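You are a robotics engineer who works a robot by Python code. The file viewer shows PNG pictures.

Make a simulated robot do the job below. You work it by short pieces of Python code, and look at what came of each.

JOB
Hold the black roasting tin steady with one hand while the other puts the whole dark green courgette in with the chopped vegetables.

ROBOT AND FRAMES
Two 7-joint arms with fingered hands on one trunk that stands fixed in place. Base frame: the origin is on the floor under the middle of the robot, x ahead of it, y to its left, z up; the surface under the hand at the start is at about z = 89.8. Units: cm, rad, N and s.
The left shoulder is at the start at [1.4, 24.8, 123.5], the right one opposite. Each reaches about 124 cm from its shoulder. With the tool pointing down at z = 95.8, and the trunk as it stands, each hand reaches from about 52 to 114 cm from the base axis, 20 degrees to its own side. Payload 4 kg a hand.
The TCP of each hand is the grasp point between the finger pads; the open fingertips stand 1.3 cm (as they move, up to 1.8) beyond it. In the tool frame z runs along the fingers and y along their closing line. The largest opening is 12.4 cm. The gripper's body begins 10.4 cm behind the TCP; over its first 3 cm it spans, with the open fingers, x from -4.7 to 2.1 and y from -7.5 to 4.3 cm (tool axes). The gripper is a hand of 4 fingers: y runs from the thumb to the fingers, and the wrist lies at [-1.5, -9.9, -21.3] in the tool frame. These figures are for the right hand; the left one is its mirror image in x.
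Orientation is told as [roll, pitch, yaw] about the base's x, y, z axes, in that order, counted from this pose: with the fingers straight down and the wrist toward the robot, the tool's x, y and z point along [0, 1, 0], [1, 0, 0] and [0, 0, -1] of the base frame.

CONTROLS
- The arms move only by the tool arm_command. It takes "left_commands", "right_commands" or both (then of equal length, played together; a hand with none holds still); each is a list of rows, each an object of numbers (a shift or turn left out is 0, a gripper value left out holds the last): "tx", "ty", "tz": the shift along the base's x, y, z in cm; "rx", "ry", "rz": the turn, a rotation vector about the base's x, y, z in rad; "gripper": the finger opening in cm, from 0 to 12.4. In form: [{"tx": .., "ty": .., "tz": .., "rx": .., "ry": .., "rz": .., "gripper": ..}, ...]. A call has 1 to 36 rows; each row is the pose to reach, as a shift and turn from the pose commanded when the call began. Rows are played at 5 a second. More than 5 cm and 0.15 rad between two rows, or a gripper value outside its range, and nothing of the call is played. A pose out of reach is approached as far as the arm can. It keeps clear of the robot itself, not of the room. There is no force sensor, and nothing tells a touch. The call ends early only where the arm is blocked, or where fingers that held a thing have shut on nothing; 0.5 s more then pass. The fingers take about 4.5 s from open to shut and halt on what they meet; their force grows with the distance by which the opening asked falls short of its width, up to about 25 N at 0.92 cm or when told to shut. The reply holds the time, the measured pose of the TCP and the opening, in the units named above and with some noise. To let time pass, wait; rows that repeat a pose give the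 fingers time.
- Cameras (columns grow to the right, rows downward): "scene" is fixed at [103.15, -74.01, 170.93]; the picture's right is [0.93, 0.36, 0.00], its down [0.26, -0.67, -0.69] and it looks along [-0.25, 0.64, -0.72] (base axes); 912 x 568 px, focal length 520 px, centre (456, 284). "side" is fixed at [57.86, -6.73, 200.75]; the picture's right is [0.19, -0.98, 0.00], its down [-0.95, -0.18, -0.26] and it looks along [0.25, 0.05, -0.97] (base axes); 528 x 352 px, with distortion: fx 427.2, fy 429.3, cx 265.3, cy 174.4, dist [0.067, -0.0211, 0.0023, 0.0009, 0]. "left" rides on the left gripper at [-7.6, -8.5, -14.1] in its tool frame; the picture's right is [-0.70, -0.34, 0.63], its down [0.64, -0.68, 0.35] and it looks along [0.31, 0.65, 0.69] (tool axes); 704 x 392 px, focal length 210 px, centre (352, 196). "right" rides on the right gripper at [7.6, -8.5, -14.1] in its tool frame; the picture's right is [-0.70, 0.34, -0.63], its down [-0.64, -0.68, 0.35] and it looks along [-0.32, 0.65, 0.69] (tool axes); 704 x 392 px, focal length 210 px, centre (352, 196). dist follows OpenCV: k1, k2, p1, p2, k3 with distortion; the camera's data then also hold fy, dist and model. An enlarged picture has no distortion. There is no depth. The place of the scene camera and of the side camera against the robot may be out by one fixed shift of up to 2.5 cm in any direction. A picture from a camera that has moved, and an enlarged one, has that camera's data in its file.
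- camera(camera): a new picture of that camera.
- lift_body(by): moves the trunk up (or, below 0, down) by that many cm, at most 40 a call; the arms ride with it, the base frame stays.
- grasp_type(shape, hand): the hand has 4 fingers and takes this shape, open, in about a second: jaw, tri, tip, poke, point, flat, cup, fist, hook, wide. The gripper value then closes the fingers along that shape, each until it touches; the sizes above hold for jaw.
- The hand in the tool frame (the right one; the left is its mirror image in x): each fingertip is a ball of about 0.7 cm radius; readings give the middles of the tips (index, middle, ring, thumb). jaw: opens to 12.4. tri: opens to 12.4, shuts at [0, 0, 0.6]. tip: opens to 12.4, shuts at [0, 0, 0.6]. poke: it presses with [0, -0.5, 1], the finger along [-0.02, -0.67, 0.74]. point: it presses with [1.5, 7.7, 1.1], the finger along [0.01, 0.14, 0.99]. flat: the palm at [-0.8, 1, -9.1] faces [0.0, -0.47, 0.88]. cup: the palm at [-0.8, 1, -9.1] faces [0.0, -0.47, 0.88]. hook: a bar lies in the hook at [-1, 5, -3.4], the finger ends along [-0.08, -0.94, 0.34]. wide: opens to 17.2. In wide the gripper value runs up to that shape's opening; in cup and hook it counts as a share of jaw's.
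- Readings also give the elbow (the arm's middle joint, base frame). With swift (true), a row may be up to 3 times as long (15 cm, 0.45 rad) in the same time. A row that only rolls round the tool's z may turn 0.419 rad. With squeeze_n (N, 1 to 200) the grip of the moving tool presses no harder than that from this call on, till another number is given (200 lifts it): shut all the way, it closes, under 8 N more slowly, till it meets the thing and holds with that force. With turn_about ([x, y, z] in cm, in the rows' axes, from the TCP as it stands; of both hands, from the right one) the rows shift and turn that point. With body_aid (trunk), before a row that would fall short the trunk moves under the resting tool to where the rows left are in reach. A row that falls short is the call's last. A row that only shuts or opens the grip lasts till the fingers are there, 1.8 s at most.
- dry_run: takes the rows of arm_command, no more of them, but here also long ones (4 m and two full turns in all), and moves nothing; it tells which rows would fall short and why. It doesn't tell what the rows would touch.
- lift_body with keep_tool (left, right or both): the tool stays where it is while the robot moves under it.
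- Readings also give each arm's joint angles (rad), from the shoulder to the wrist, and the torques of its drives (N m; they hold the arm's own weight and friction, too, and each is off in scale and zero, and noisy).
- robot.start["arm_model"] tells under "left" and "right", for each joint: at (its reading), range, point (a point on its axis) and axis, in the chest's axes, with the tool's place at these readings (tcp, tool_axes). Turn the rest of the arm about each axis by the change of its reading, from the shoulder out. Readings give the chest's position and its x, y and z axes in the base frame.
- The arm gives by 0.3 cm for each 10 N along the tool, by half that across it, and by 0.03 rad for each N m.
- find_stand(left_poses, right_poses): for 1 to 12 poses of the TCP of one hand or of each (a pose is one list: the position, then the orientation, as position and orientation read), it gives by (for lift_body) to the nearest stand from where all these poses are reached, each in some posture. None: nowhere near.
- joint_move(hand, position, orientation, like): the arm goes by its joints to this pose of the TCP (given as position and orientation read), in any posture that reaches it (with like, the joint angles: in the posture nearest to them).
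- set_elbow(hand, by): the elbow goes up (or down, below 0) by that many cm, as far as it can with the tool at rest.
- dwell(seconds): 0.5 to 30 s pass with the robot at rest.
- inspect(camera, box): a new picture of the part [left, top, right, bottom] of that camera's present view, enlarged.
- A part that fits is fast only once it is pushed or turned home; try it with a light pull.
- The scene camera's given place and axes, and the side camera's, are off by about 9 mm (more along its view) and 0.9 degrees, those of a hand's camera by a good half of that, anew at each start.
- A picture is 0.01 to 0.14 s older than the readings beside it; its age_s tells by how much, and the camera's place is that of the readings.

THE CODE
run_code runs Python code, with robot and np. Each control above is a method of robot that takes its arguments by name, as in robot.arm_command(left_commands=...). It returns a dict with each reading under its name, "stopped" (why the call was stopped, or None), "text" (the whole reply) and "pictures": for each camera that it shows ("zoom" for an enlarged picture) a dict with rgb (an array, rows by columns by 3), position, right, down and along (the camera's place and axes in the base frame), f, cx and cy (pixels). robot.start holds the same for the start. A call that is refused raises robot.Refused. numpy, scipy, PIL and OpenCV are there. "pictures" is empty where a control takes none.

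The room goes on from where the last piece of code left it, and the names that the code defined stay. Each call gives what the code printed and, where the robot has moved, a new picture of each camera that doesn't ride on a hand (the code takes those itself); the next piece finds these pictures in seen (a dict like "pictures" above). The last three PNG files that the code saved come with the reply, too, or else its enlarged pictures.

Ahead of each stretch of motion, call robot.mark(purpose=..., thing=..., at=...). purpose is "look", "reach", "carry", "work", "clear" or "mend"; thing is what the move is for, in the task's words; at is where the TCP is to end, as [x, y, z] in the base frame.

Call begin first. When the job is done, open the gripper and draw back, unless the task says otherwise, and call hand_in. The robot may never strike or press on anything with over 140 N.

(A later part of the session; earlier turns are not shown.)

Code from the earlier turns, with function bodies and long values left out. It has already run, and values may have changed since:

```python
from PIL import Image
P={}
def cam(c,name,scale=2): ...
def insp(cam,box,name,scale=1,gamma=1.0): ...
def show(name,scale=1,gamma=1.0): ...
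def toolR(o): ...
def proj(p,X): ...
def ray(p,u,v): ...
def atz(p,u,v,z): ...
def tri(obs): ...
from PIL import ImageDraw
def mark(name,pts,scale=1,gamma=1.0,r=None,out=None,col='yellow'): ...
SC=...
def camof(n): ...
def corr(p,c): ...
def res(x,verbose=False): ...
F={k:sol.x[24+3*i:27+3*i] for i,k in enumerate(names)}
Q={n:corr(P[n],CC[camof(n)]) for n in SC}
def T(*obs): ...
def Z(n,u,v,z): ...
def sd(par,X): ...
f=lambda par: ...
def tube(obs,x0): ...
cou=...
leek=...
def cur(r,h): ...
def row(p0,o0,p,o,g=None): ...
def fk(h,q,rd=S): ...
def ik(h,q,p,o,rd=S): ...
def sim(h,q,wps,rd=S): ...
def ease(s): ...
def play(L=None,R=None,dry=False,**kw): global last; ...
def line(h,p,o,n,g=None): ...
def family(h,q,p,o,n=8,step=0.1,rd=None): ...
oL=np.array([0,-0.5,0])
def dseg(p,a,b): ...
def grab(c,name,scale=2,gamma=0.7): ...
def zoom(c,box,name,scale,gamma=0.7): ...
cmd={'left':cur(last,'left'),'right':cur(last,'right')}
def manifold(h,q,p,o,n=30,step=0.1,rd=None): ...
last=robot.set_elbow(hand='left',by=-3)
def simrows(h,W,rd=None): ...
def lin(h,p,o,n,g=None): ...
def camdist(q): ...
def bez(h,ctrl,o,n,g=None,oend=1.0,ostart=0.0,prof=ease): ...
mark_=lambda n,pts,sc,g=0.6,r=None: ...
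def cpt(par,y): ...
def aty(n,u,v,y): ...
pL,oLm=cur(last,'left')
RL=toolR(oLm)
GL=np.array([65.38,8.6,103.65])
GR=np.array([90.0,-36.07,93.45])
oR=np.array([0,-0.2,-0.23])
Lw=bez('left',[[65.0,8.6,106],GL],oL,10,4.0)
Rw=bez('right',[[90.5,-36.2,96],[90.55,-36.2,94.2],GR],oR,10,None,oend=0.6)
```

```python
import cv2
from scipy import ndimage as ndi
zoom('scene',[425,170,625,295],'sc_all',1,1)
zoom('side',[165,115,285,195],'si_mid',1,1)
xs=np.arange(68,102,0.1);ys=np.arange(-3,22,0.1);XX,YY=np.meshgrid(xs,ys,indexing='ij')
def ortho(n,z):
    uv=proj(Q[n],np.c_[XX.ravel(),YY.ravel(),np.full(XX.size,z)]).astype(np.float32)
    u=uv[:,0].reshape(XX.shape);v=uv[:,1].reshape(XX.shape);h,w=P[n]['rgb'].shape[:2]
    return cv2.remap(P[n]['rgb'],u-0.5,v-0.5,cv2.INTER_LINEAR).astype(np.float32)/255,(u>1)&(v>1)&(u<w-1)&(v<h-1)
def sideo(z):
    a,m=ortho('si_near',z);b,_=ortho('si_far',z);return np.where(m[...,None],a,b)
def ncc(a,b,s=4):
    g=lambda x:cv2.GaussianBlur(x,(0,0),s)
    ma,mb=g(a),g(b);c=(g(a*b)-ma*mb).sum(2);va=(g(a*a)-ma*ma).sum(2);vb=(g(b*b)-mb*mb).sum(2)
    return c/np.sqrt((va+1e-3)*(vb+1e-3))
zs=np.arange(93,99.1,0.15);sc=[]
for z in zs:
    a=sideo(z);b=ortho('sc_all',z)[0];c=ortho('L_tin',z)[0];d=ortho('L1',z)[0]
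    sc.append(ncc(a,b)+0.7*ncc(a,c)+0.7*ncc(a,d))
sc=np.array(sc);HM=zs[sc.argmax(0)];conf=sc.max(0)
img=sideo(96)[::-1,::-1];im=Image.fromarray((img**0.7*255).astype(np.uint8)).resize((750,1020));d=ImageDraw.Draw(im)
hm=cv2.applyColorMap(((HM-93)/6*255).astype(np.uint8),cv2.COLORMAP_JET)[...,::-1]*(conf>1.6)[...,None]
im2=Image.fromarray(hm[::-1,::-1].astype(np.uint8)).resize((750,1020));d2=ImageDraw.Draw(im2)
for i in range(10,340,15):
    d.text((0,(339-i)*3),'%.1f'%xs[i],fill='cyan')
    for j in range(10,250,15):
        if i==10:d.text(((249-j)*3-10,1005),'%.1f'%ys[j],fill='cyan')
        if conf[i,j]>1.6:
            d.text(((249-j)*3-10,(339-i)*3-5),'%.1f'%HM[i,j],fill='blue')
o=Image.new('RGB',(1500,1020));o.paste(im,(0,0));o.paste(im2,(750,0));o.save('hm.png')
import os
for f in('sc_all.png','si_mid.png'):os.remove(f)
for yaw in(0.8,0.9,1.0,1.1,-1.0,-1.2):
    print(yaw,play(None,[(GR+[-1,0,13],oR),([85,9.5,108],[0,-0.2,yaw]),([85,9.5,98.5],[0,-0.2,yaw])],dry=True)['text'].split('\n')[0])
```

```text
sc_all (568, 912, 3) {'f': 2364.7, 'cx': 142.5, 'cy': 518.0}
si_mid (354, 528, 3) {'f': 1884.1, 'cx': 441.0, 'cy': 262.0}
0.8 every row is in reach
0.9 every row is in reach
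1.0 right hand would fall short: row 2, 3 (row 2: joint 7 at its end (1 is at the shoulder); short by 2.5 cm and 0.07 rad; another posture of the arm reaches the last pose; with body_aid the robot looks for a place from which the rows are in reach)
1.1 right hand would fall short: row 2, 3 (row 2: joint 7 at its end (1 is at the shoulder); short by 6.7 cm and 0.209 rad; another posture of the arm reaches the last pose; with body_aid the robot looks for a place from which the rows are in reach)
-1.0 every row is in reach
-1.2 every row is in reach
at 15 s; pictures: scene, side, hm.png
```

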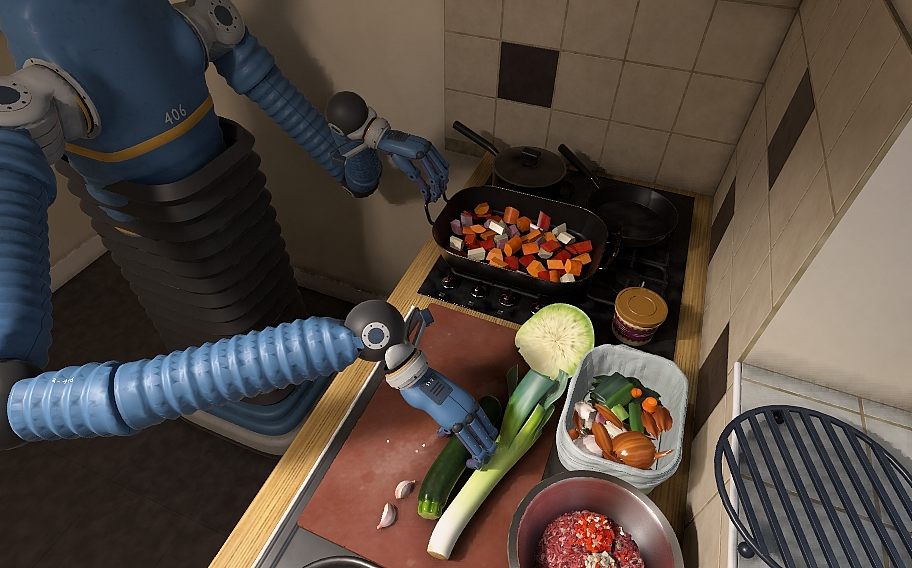

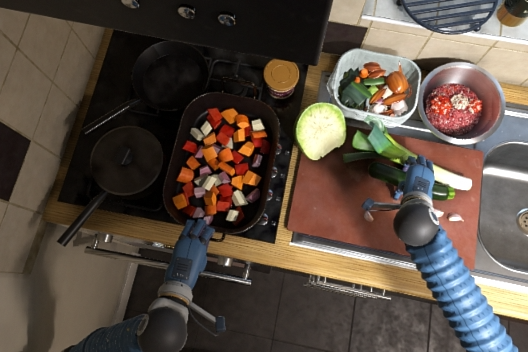

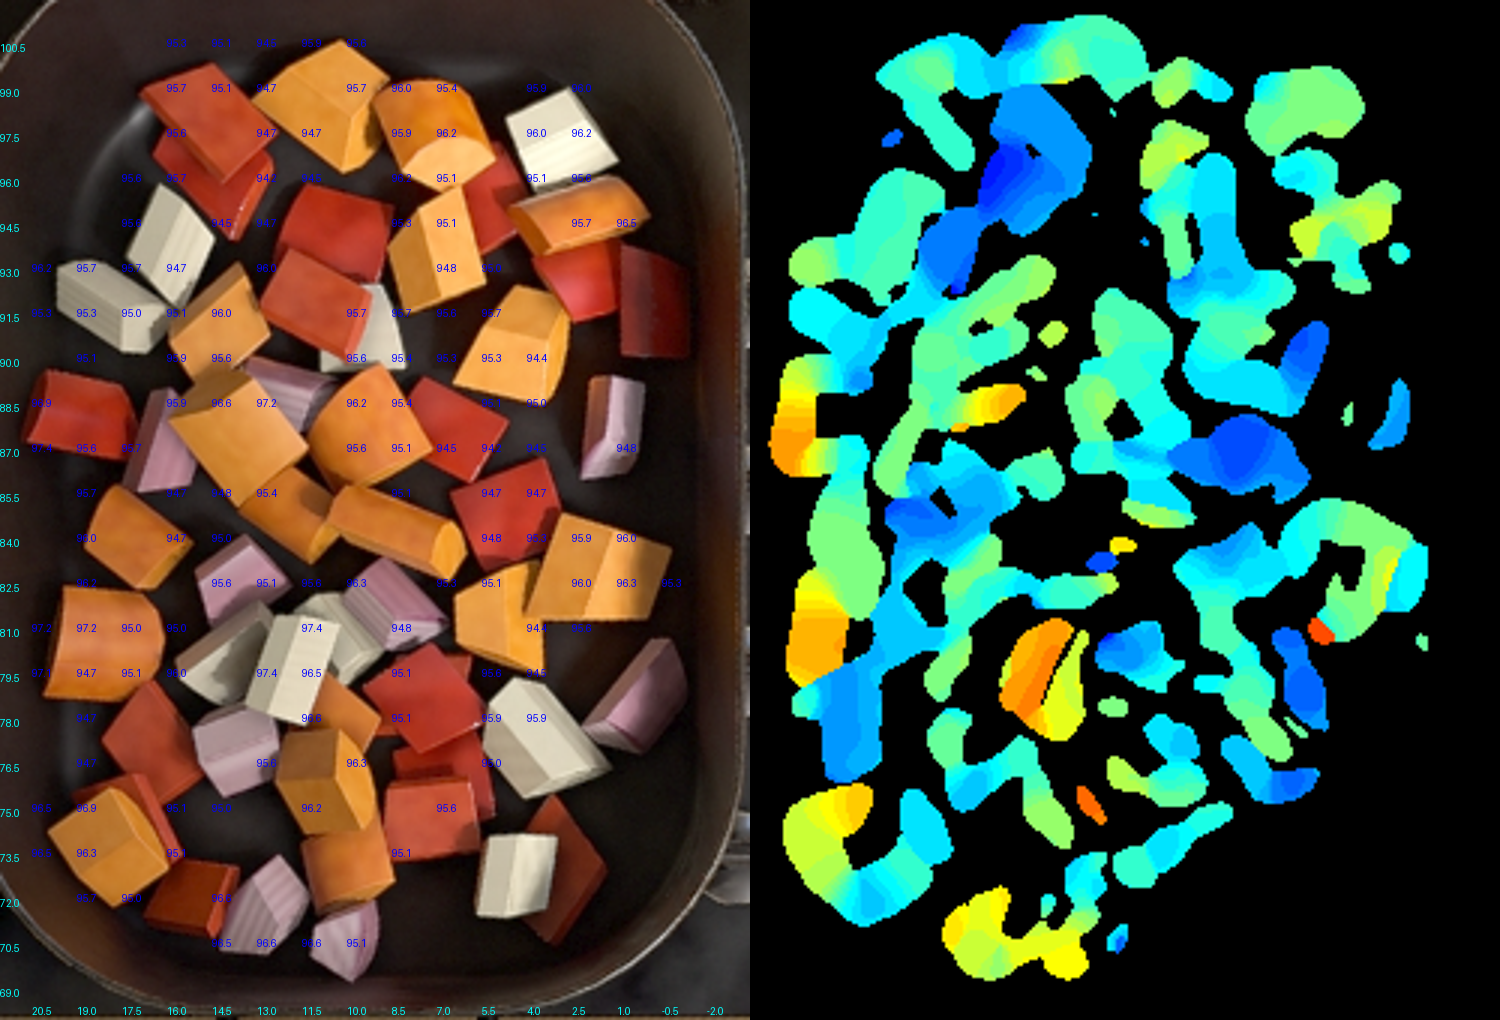

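```python
zoom('side',[195,135,275,205],'si_mid',2.5,0.8)
zoom('scene',[465,225,575,290],'sc_mid',1.5,0.8)
zoom('left',[360,155,440,215],'L_mid',2,1.0)
for yaw,pit in((-1.1,-0.1),(-1.2,0),(-1.3,0),(-1.3,-0.1),(0.85,-0.2)):
    sim('right',np.array(last['right_joint angles']),[(GR+[-1,0,13],oR),([86,7,108],[0,pit,yaw]),([86,7,98.5],[0,pit,yaw])],last)
print('cabbage',T(('sc_r2',1066,139),('R_tin',616,375),('si_cou',134,203)),'leek leaf',T(('sc_r2',958,263),('si_r2',204,158)),T(('sc_r2',1063,323),('si_r2',271,27)))
```

```text
si_mid (354, 528, 3) {'f': 2173.9, 'cx': 417.8, 'cy': 199.4}
sc_mid (568, 912, 3) {'f': 4314.7, 'cx': -74.6, 'cy': 503.7}
L_mid (392, 704, 3) {'f': 1375.6, 'cx': 38.4, 'cy': 267.9}
[ 89.   -36.07 106.45] [ 0.   -0.2  -0.23] q [ 1.33  0.86 -1.15  1.62 -2.42  1.28 -2.18] elbow [ 37. -62. 115.] wrist [ 75. -34. 125.]
[ 86.   7. 108.] [ 0.  -0.1 -1.1] q [ 1.44  0.   -1.2   1.12 -2.62  2.15 -1.31] elbow [ 53. -22. 117.] wrist [ 79.  17. 128.]
[86.   7.  98.5] [ 0.  -0.1 -1.1] q [ 1.34  0.01 -1.24  1.12 -2.66  2.08 -1.26] elbow [ 52. -22. 112.] wrist [ 79.  17. 119.]
[ 89.   -36.07 106.45] [ 0.   -0.2  -0.23] q [ 1.33  0.86 -1.15  1.62 -2.42  1.28 -2.18] elbow [ 37. -62. 115.] wrist [ 75. -34. 125.]
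[ 86.   7. 108.] [ 0.   0.  -1.2] q [ 1.43 -0.   -1.15  1.08 -2.56  2.17 -1.23] elbow [ 53. -21. 117.] wrist [ 81.  16. 129.]
[86.   7.  98.5] [ 0.   0.  -1.2] q [ 1.33  0.01 -1.19  1.08 -2.59  2.09 -1.18] elbow [ 52. -22. 112.] wrist [ 81.  16. 120.]
[ 89.   -36.07 106.45] [ 0.   -0.2  -0.23] q [ 1.33  0.86 -1.15  1.62 -2.42  1.28 -2.18] elbow [ 37. -62. 115.] wrist [ 75. -34. 125.]
[ 86.   7. 108.] [ 0.   0.  -1.3] q [ 1.43 -0.03 -1.13  1.03 -2.56  2.21 -1.16] elbow [ 53. -20. 117.] wrist [ 82.  16. 129.]
[86.   7.  98.5] [ 0.   0.  -1.3] q [ 1.33 -0.02 -1.16  1.04 -2.6   2.13 -1.12] elbow [ 52. -21. 112.] wrist [ 82.  16. 120.]
[ 89.   -36.07 106.45] [ 0.   -0.2  -0.23] q [ 1.33  0.86 -1.15  1.62 -2.42  1.28 -2.18] elbow [ 37. -62. 115.] wrist [ 75. -34. 125.]
[ 86.   7. 108.] [ 0.  -0.1 -1.3] q [ 1.44 -0.05 -1.17  1.01 -2.64  2.24 -1.19] elbow [ 53. -19. 117.] wrist [ 81.  18. 128.]
[86.   7.  98.5] [ 0.  -0.1 -1.3] q [ 1.34 -0.04 -1.2   1.01 -2.67  2.16 -1.14] elbow [ 52. -19. 112.] wrist [ 81.  18. 119.]
[ 89.   -36.07 106.45] [ 0.   -0.2  -0.23] q [ 1.33  0.86 -1.15  1.62 -2.42  1.28 -2.18] elbow [ 37. -62. 115.] wrist [ 75. -34. 125.]
[ 86.   7. 108.] [ 0.   -0.2   0.85] q [ 1.39  0.39 -1.2   1.46 -1.93  1.   -2.97] elbow [ 50. -42. 115.] wrist [ 78.  -4. 127.]
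[86.   7.  98.5] [ 0.   -0.2   0.85] q [ 1.29  0.4  -1.24  1.46 -2.    0.91 -2.98] elbow [ 49. -42. 110.] wrist [ 78.  -4. 117.]
cabbage (array([ 98.991, -13.016,  96.081]), [0.13, 0.25, 0.13]) leek leaf (array([ 97.159, -24.27 , 101.238]), [0.01, 0.01]) (array([101.239, -25.528, 101.515]), [0.0, 0.0])
at 15 s; pictures: si_mid.png, sc_mid.png, L_mid.png
```

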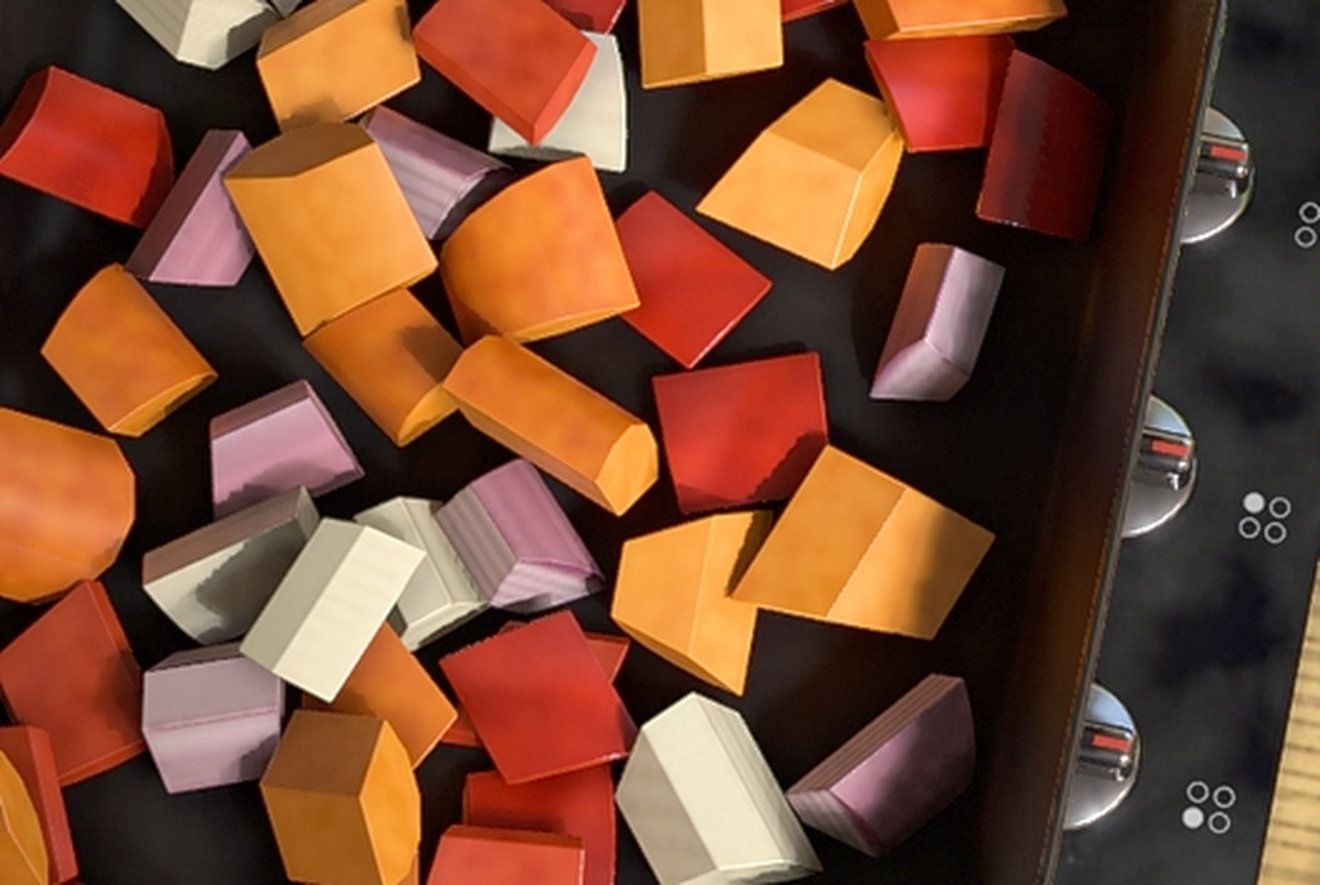

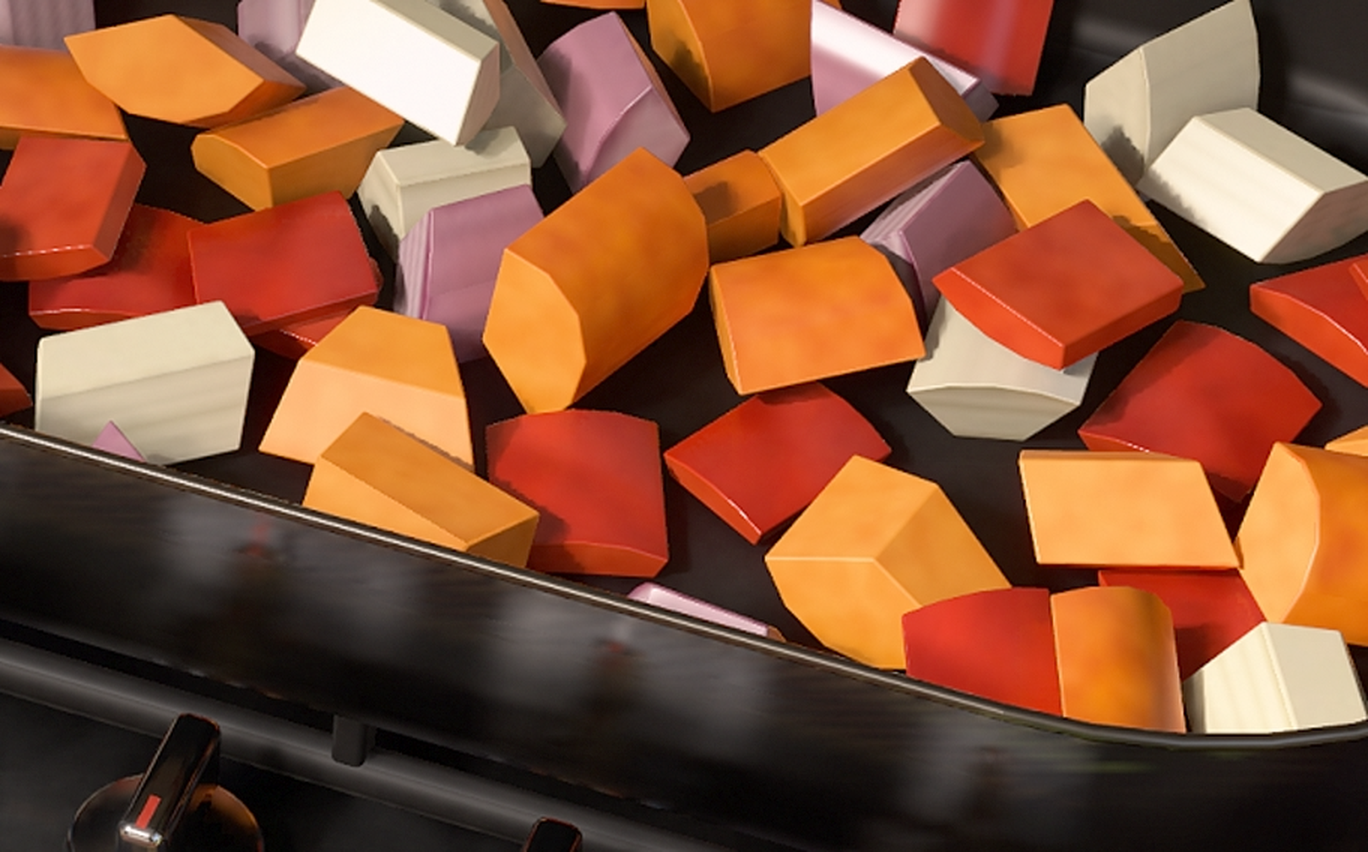

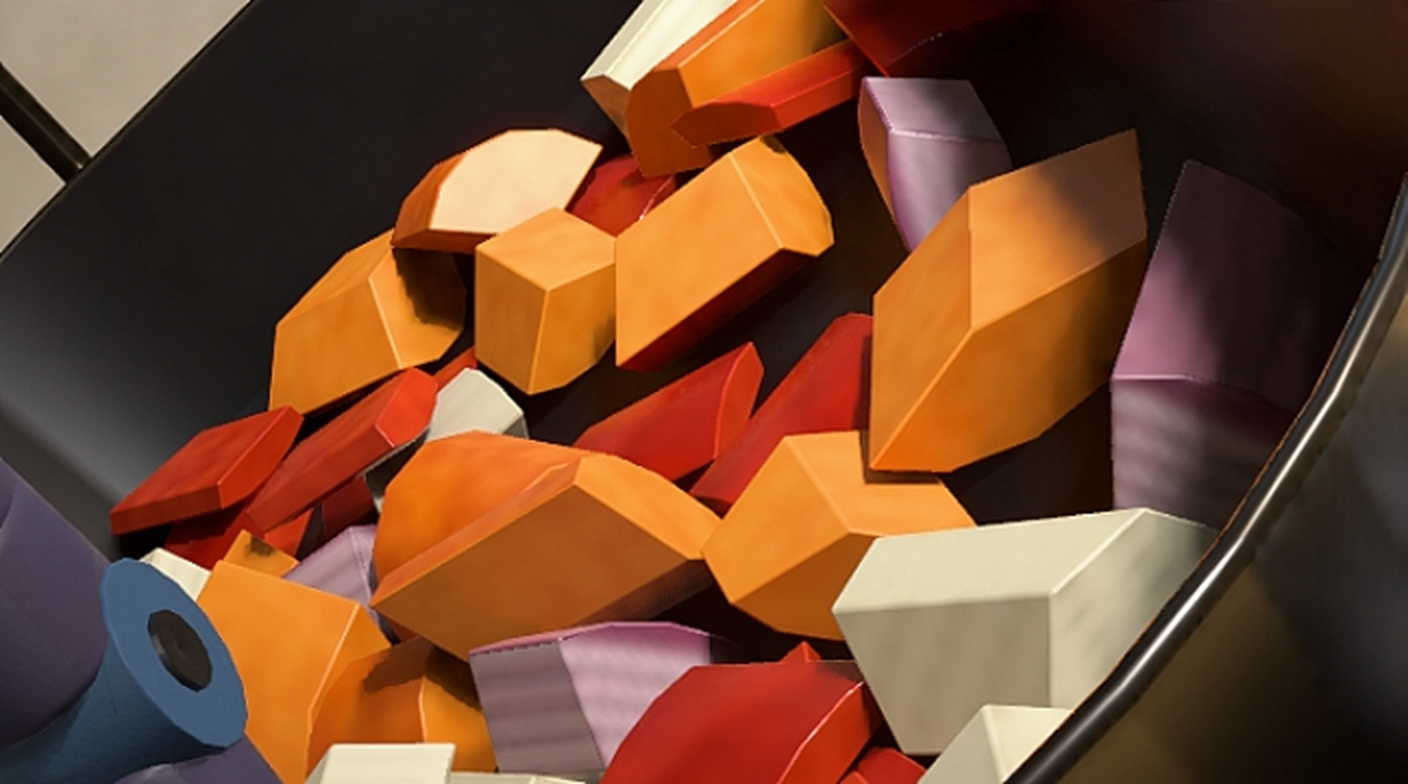

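```python
V={}
for k,a,b,c in[('long1',(598,478),(507,249),(573,487)),('long2',(443,385),(642,148),(371,606)),('long3',(618,515),(484,340),(690,560)),('bigR1',(828,614),(320,457),(971,331)),('bigR2',(905,485),(467,551),(970,187)),('bigR3',(731,597),(365,412),(870,469)),('bigR4',(829,447),(539,513),(874,295)),('o90',(860,172),(875,558),(733,154)),('o90b',(765,132),(937,484),(616,237)),('w1',(738,868),None,(1052,595)),('w2',(665,707),(222,302),(833,608)),('o81',(703,618),(298,362),(850,530)),('o94',(708,80),(1020,463),(547,290)),('o88a',(587,156),(887,257),None),('o88b',(520,342),(711,266),None),('red92',(534,125),(945,277),None),('red92b',(585,38),(1062,342),None),('big87',(372,140),(922,57),None),('pur',(521,556),None,(558,642)),('red79',(570,611),(340,192),None)]:
    obs=[(n,*p) for n,p in(('si_mid',a),('sc_mid',b),('L_mid',c)) if p]
    V[k]=T(*obs);print(k,*V[k])
robot.mark(purpose='reach',thing='dark green courgette',at=[float(v) for v in GR])
r=play(None,[(GR,oR,0.0)],squeeze_n=18)
zoom('right',[200,150,460,350],'R4z',2,0.7)
zoom('scene',[380,350,560,540],'sc_r4',1.5)
zoom('side',[345,120,495,240],'si_r4',2.5,0.8)
```

```text
long1 [82.944  7.559 97.126] [0.15, 0.04, 0.15]
long2 [84.253 10.95  97.134] [0.1, 0.02, 0.12]
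long3 [82.761  7.201 95.322] [0.09, 0.04, 0.12]
bigR1 [81.376  2.631 96.006] [0.14, 0.06, 0.15]
bigR2 [84.321  1.588 95.946] [0.06, 0.12, 0.15]
bigR3 [81.503  4.632 95.376] [0.11, 0.04, 0.13]
bigR4 [84.967  3.368 95.398] [0.13, 0.04, 0.16]
o90 [90.575  3.825 95.972] [0.09, 0.04, 0.11]
o90b [91.039  5.914 96.022] [0.11, 0.06, 0.17]
w1 [76.101  3.478 95.856] [0.27, 0.27]
w2 [78.692  5.547 96.007] [0.38, 0.18, 0.29]
o81 [80.472  5.083 95.668] [0.49, 0.37, 0.26]
o94 [92.08   7.352 95.675] [0.15, 0.1, 0.22]
o88a [89.174  8.91  97.928] [0.08, 0.08]
o88b [85.868  9.786 95.852] [0.09, 0.09]
red92 [89.984 10.284 96.636] [0.1, 0.1]
red92b [92.157  9.75  96.31 ] [0.05, 0.05]
big87 [88.458 13.041 98.851] [0.01, 0.01]
pur [81.299  8.799 96.423] [0.13, 0.13]
red79 [80.057  7.265 97.717] [0.08, 0.08]
t: 16.3
left_position: [65.41, 8.66, 103.74]
left_orientation: [0.001, -0.5, 0.0]
left_gripper_width: 0.37
left_shape: jaw
left_fingertips: [[-0.87, 0.79, 0.56], [0.92, 0.94, 0.48], [2.5, 1.0, 0.07], [-0.05, -0.99, 0.67]]
left_joint angles: [0.545, 0.265, -0.531, 2.309, -0.112, -1.644, 0.571]
left_joint torques: [24.06, -1.48, 3.83, 10.14, 0.39, 0.01, 0.27]
left_elbow: [29.69, 36.98, 81.25]
right_position: [89.98, -36.04, 93.48]
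right_orientation: [0.005, -0.196, -0.227]
right_gripper_width: 4.57
right_shape: jaw
right_fingertips: [[0.84, 3.21, 0.44], [-1.0, 3.32, 0.5], [-2.47, 3.45, 0.08], [0.0, -2.68, 0.68]]
right_joint angles: [1.196, 0.846, -1.196, 1.583, -2.532, 1.145, -2.101]
right_joint torques: [34.4, 7.35, 21.0, 2.78, -0.74, -0.41, 0.0]
right_elbow: [35.95, -61.63, 110.46]
right joints allow a turn about the tool's z of: [5.411, -0.698]
trunk travel left (down, up): [-39.1, 8.7]
chest position: [-2.0, -0.18, 123.36]
chest axes: [[0.9997, 0.0001, -0.024], [0.0, 1.0, 0.0019], [0.024, -0.0019, 0.9997]]
R4z (392, 704, 3) {'f': 412.7, 'cx': 395.1, 'cy': 90.2}
sc_r4 (568, 912, 3) {'f': 1555.8, 'cx': 414.1, 'cy': -197.3}
si_r4 (354, 528, 3) {'f': 1272.3, 'cx': -190.0, 'cy': 160.8}
at 16 s; pictures: scene, side, R4z.png, sc_r4.png, si_r4.png
```

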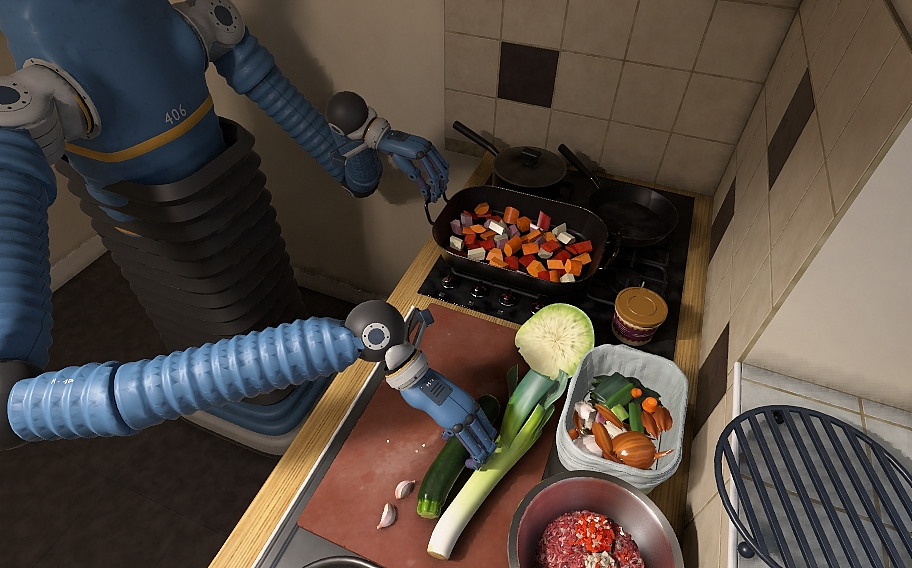

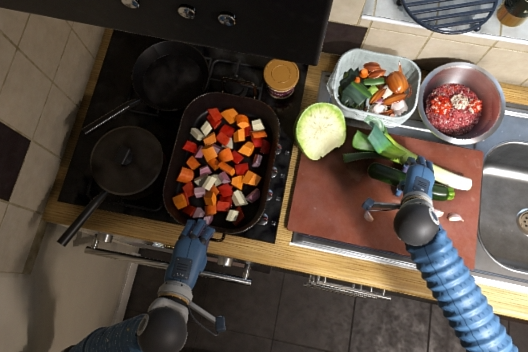

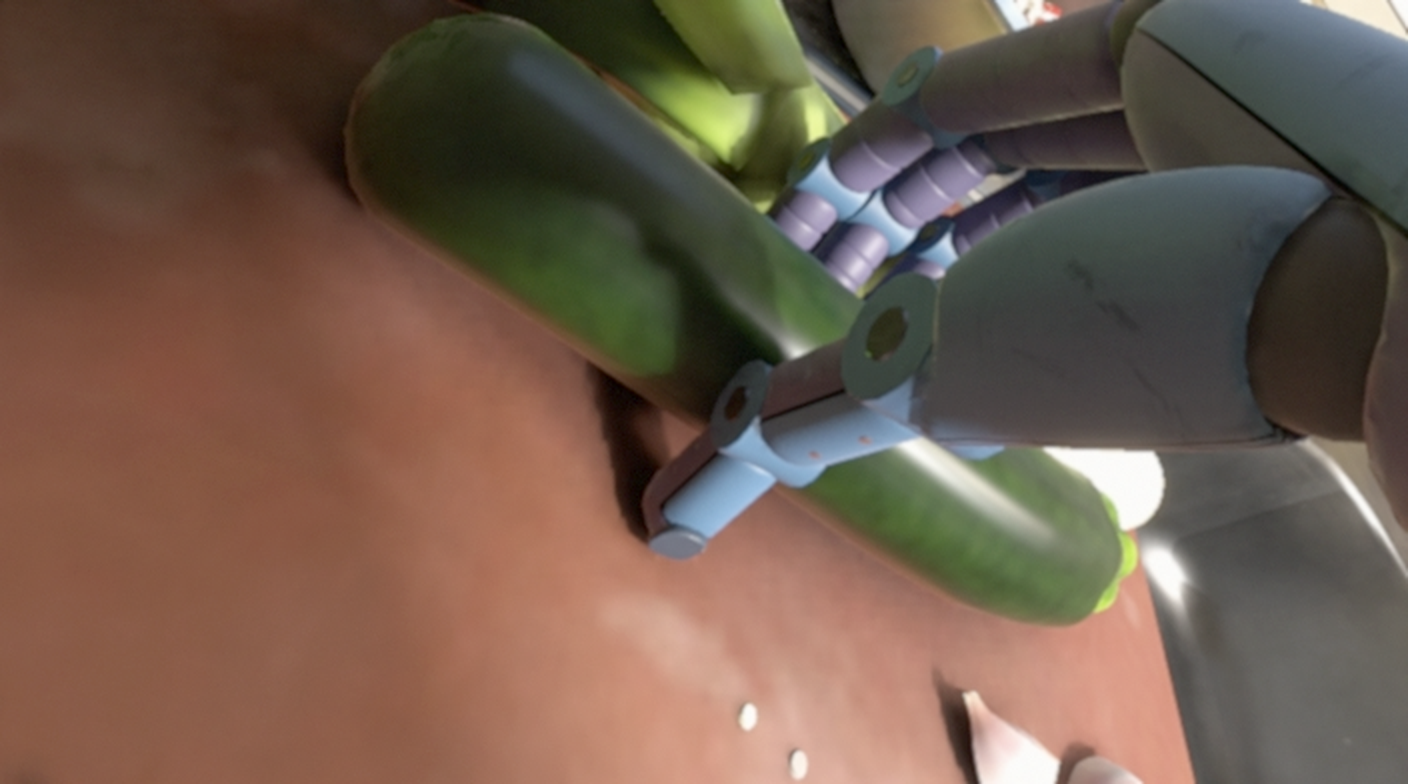

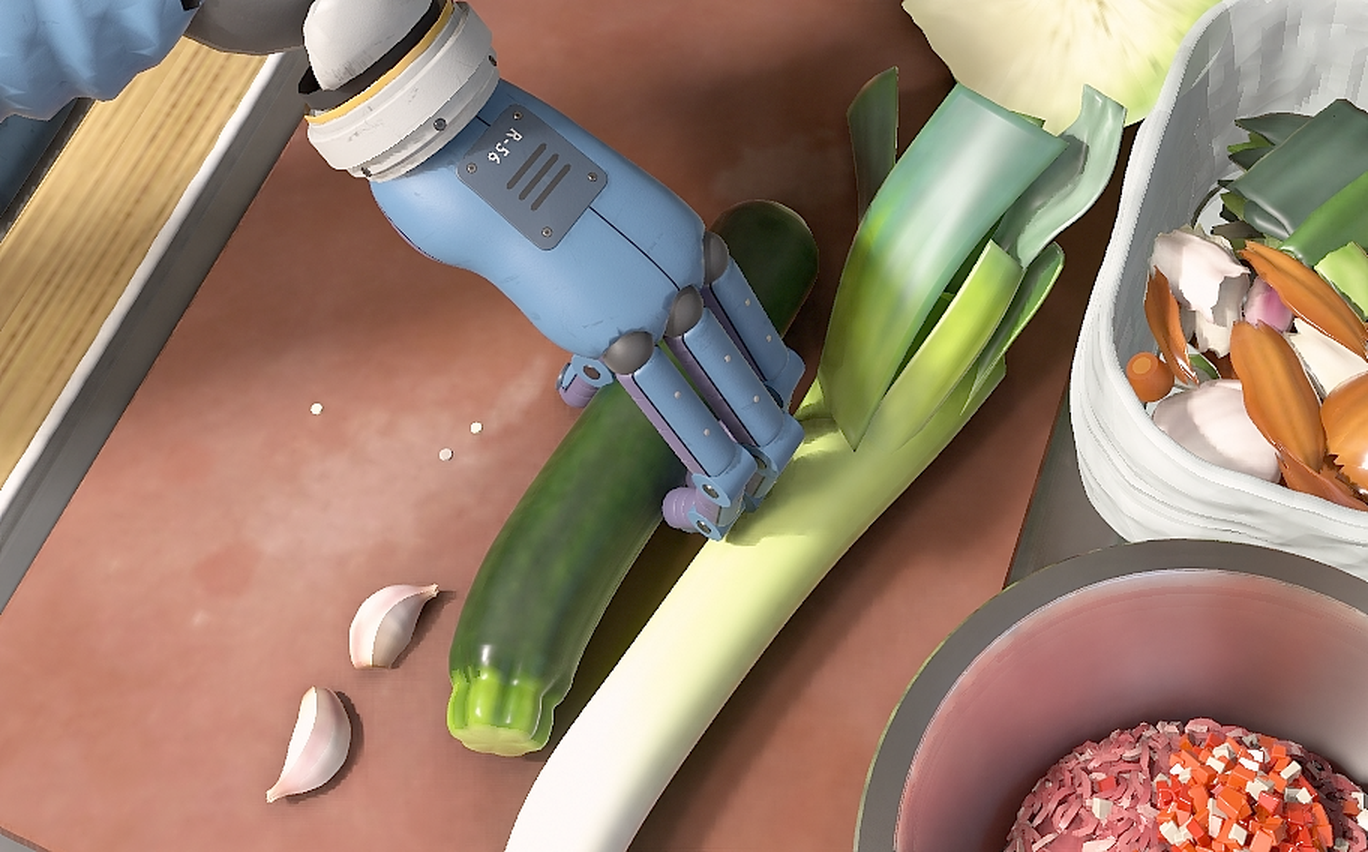

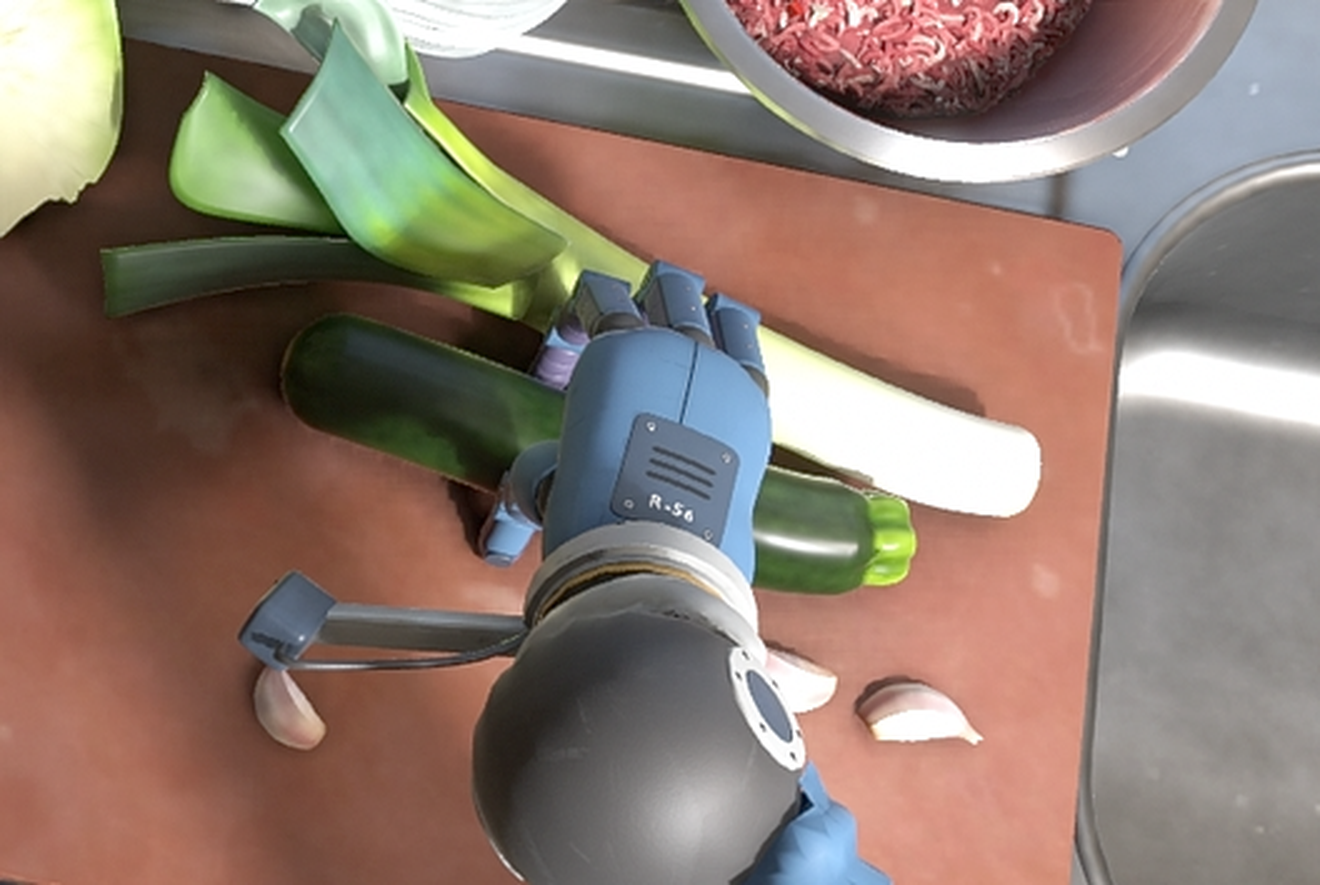

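```python
qr=np.array(last['right_joint angles'])
for yaw,pit in((-1.35,0),(-1.35,0.2),(-1.5,0.1)):
    qq=sim('right',qr,[(GR+[-1,0,11],oR),([86.5,5.5,104.5],[0,pit,yaw]),([86.5,5.5,98.3],[0,pit,yaw])],last)
qq=sim('right',qr,[(GR+[-1,0,11],oR),([86.5,5.5,104.5],[0,0,-1.4])],last)
for i,a,pts in manifold('right',qq,[86.5,5.5,104.5],[0,0,-1.4],12,0.2): print(i,a.round(2),pts[3].round(0))
pR,oRm=cur(last,'right');RR=toolR(oRm)
for n,u,v in(('si_r4',282,375),('si_r4',335,372),('si_r4',450,410),('si_r4',790,533),('si_r4',850,540),('si_r4',914,545)):
    print((Z(n,u,v,93.45)-pR)@RR)
```

```text
[ 89.   -36.07 104.45] [ 0.   -0.2  -0.23] q [ 1.3   0.86 -1.16  1.62 -2.43  1.26 -2.17] elbow [ 37. -62. 115.] wrist [ 75. -34. 123.]
[ 86.5   5.5 104.5] [ 0.    0.   -1.35] q [ 1.39 -0.01 -1.12  1.03 -2.59  2.2  -1.13] elbow [ 53. -21. 115.] wrist [ 83.  15. 126.]
[86.5  5.5 98.3] [ 0.    0.   -1.35] q [ 1.32 -0.01 -1.14  1.02 -2.61  2.15 -1.1 ] elbow [ 52. -21. 111.] wrist [ 83.  15. 120.]
[ 89.   -36.07 104.45] [ 0.   -0.2  -0.23] q [ 1.3   0.86 -1.16  1.62 -2.43  1.26 -2.17] elbow [ 37. -62. 115.] wrist [ 75. -34. 123.]
[ 86.5   5.5 104.5] [ 0.    0.2  -1.35] q [ 1.37  0.03 -1.05  1.07 -2.45  2.14 -1.08] elbow [ 53. -23. 114.] wrist [ 84.  11. 127.]
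[86.5  5.5 98.3] [ 0.    0.2  -1.35] q [ 1.3   0.04 -1.07  1.07 -2.47  2.08 -1.06] elbow [ 52. -24. 110.] wrist [ 84.  11. 121.]
[ 89.   -36.07 104.45] [ 0.   -0.2  -0.23] q [ 1.3   0.86 -1.16  1.62 -2.43  1.26 -2.17] elbow [ 37. -62. 115.] wrist [ 75. -34. 123.]
[ 86.5   5.5 104.5] [ 0.   0.1 -1.5] q [ 1.37 -0.02 -1.05  0.99 -2.53  2.23 -0.99] elbow [ 52. -21. 114.] wrist [ 84.  13. 127.]
[86.5  5.5 98.3] [ 0.   0.1 -1.5] q [ 1.31 -0.02 -1.07  0.99 -2.55  2.17 -0.96] elbow [ 52. -21. 111.] wrist [ 84.  13. 121.]
[ 89.   -36.07 104.45] [ 0.   -0.2  -0.23] q [ 1.3   0.86 -1.16  1.62 -2.43  1.26 -2.17] elbow [ 37. -62. 115.] wrist [ 75. -34. 123.]
[ 86.5   5.5 104.5] [ 0.   0.  -1.4] q [ 1.39 -0.03 -1.11  1.   -2.59  2.22 -1.09] elbow [ 52. -20. 115.] wrist [ 83.  15. 126.]
-11 [ 2.01 -0.15 -2.42  1.   -1.17  1.56 -0.87] [ 49. -15. 142.]
-10 [ 1.97 -0.11 -2.3   1.   -1.29  1.63 -0.85] [ 50. -17. 140.]
-9 [ 1.92 -0.07 -2.18  1.   -1.42  1.7  -0.83] [ 51. -18. 138.]
-8 [ 1.86 -0.03 -2.05  1.   -1.54  1.77 -0.83] [ 52. -20. 136.]
-7 [ 1.8  -0.01 -1.93  1.   -1.66  1.84 -0.83] [ 52. -21. 133.]
-6 [ 1.74  0.01 -1.81  1.   -1.79  1.91 -0.84] [ 53. -22. 130.]
-5 [ 1.67  0.02 -1.68  1.   -1.91  1.98 -0.86] [ 53. -23. 128.]
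-4 [ 1.61  0.03 -1.56  1.   -2.04  2.04 -0.89] [ 53. -23. 125.]
-3 [ 1.55  0.02 -1.44  1.   -2.18  2.09 -0.93] [ 53. -22. 122.]
-2 [ 1.49  0.01 -1.33  1.   -2.31  2.14 -0.98] [ 53. -22. 119.]
-1 [ 1.44 -0.   -1.22  1.   -2.45  2.19 -1.03] [ 53. -21. 117.]
0 [ 1.39 -0.03 -1.11  1.   -2.59  2.22 -1.09] [ 52. -20. 115.]
1 [ 1.34 -0.05 -1.01  1.   -2.74  2.25 -1.16] [ 52. -19. 113.]
2 [ 1.3  -0.08 -0.91  1.   -2.88  2.27 -1.23] [ 51. -18. 111.]
3 [ 1.25 -0.12 -0.81  1.   -3.03  2.28 -1.3 ] [ 51. -16. 109.]
4 [ 1.22 -0.16 -0.71  1.   -3.18  2.28 -1.38] [ 50. -14. 108.]
5 [ 1.18 -0.2  -0.61  1.   -3.33  2.28 -1.45] [ 49. -12. 106.]
6 [ 1.16 -0.25 -0.52  1.   -3.48  2.26 -1.53] [ 48. -10. 105.]
7 [ 1.13 -0.29 -0.42  1.   -3.62  2.24 -1.6 ] [ 47.  -8. 105.]
8 [ 1.11 -0.35 -0.32  1.   -3.77  2.2  -1.66] [ 46.  -6. 104.]
9 [ 1.09 -0.4  -0.21  1.   -3.91  2.16 -1.72] [ 45.  -4. 104.]
10 [ 1.08 -0.46 -0.1   1.   -4.05  2.12 -1.77] [ 44.  -1. 104.]
11 [ 1.08 -0.52  0.01  1.   -4.19  2.06 -1.81] [ 42.   1. 105.]
[ 9.176 -0.728 -0.068]
[7.521 0.117 0.091]
[3.377 0.463 0.139]
[-8.847  1.122  0.209]
[-10.817   1.723   0.319]
[-12.889   2.445   0.452]
at 16 s; pictures: none, as the robot has not moved
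```

```python
PL=np.array([86.3,5.9,98.15]);oP=np.array([0,-0.05,-1.5])
robot.mark(purpose='carry',thing='dark green courgette',at=[float(v) for v in PL])
r=play(None,line('right',GR+[-0.3,0.1,3.5],oR,5))
zoom('right',[200,150,460,350],'R5z',2,0.7)
zoom('left',[300,170,480,330],'L5z',2,0.6)
```

```text
t: 17.8
left_position: [65.41, 8.66, 103.74]
left_orientation: [0.001, -0.5, 0.0]
left_gripper_width: 0.42
left_shape: jaw
left_fingertips: [[-0.87, 0.79, 0.56], [0.92, 0.94, 0.48], [2.5, 1.0, 0.07], [-0.05, -0.99, 0.67]]
left_joint angles: [0.545, 0.265, -0.531, 2.309, -0.112, -1.644, 0.571]
left_joint torques: [24.44, -1.83, 3.72, 10.0, 0.57, 0.08, 0.35]
left_elbow: [29.69, 36.98, 81.25]
right_position: [89.95, -35.89, 96.68]
right_orientation: [0.005, -0.194, -0.229]
right_gripper_width: 4.13
right_shape: jaw
right_fingertips: [[0.74, 3.13, 0.52], [-0.91, 3.16, 0.45], [-2.48, 3.25, 0.02], [-0.04, -2.32, 0.77]]
right_joint angles: [1.229, 0.853, -1.185, 1.602, -2.499, 1.183, -2.119]
right_joint torques: [36.49, 6.93, 23.61, 3.69, -1.35, -0.53, 0.06]
right_elbow: [36.14, -61.56, 111.78]
right joints allow a turn about the tool's z of: [5.411, -0.698]
trunk travel left (down, up): [-39.1, 8.7]
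chest position: [-1.96, -0.2, 123.36]
chest axes: [[0.9997, 0.0001, -0.0243], [0.0, 1.0, 0.002], [0.0243, -0.002, 0.9997]]
R5z (392, 704, 3) {'f': 412.7, 'cx': 395.1, 'cy': 90.2}
L5z (392, 704, 3) {'f': 515.8, 'cx': 258.9, 'cy': 63.7}
at 18 s; pictures: scene, side, R5z.png, L5z.png
```

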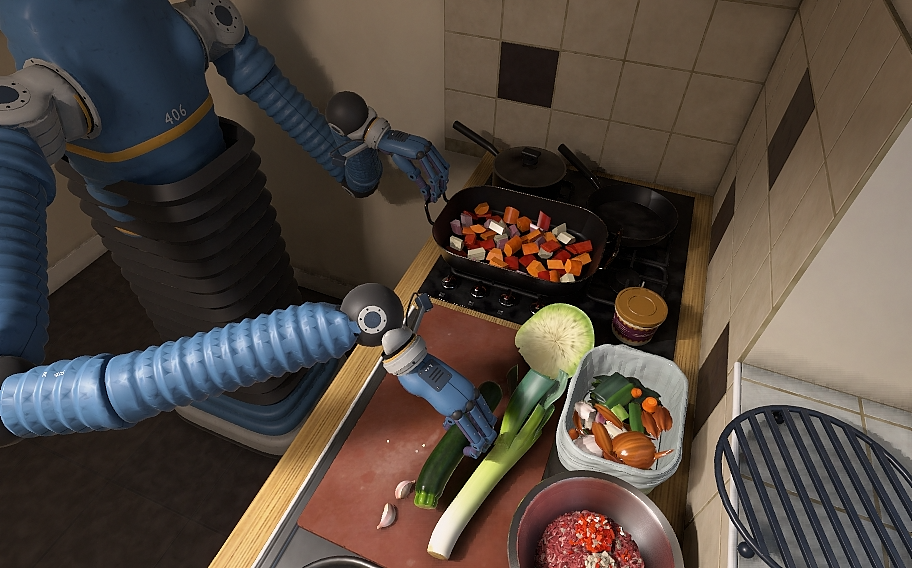

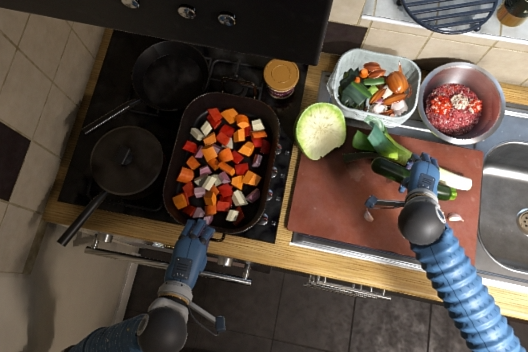

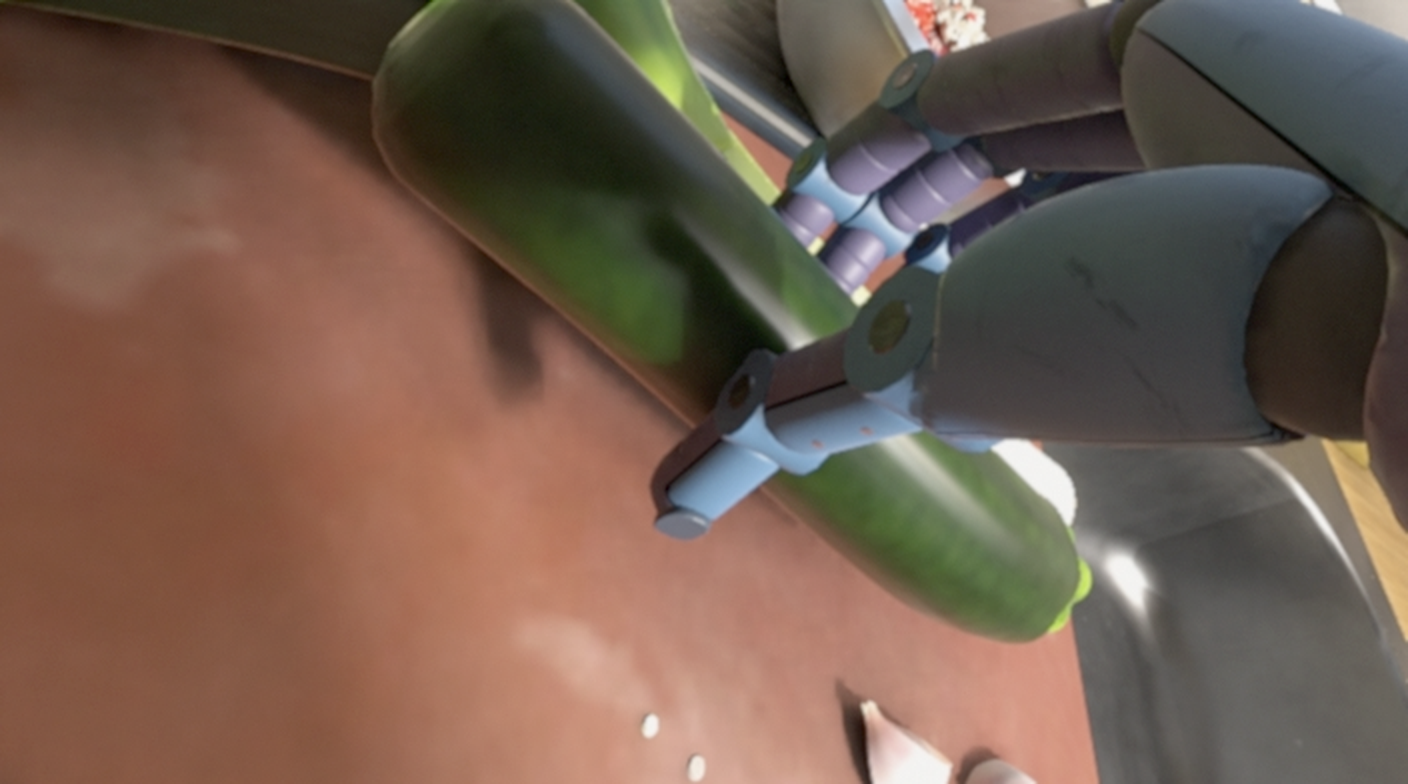

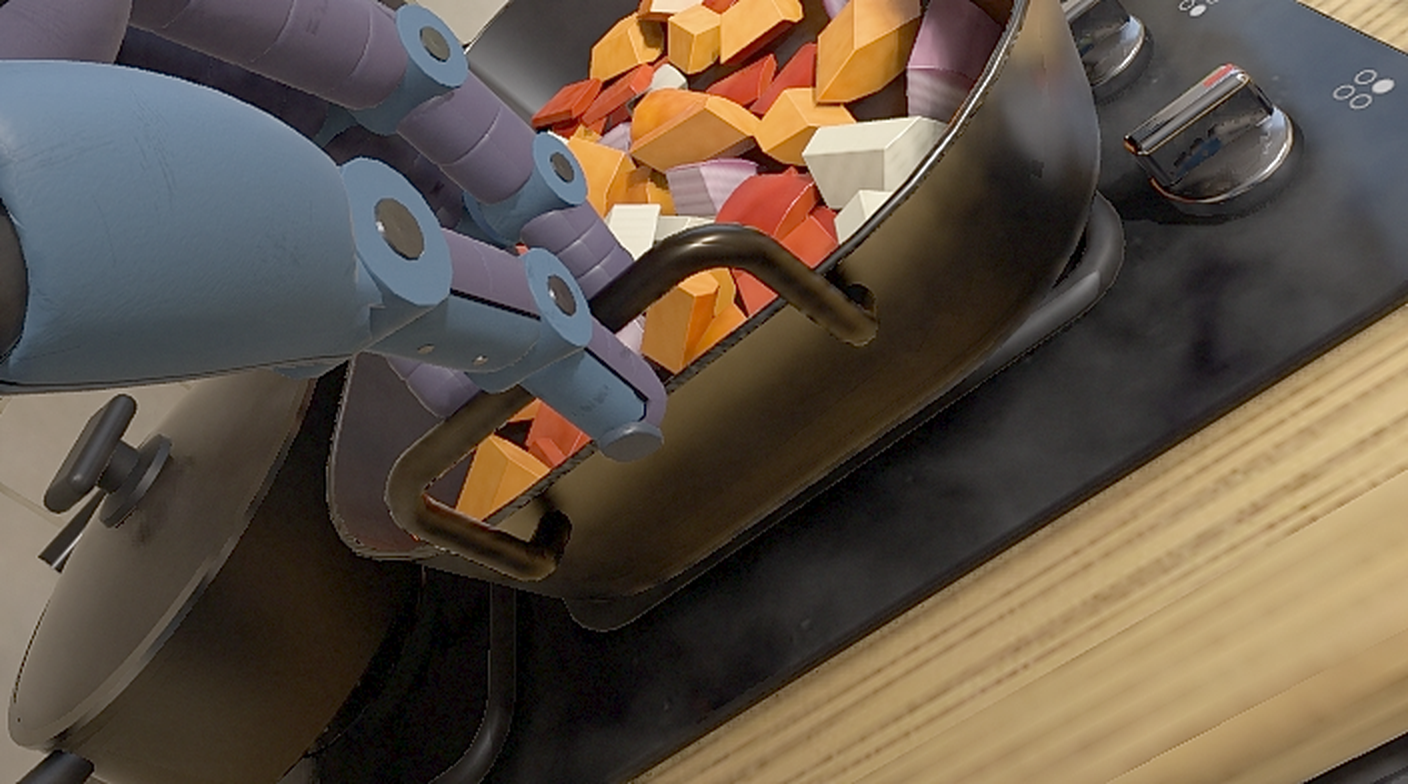

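```python
zoom('scene',[380,350,560,540],'sc_r5',1.5)
zoom('side',[345,120,495,240],'si_r5',2.5,0.8)
zoom('left',[480,0,704,130],'L5c',2,0.8)
```

```text
sc_r5 (568, 912, 3) {'f': 1555.8, 'cx': 414.1, 'cy': -197.3}
si_r5 (354, 528, 3) {'f': 1272.3, 'cx': -190.0, 'cy': 160.8}
L5c (392, 704, 3) {'f': 634.9, 'cx': -357.4, 'cy': 591.0}
at 18 s; pictures: sc_r5.png, si_r5.png, L5c.png
```

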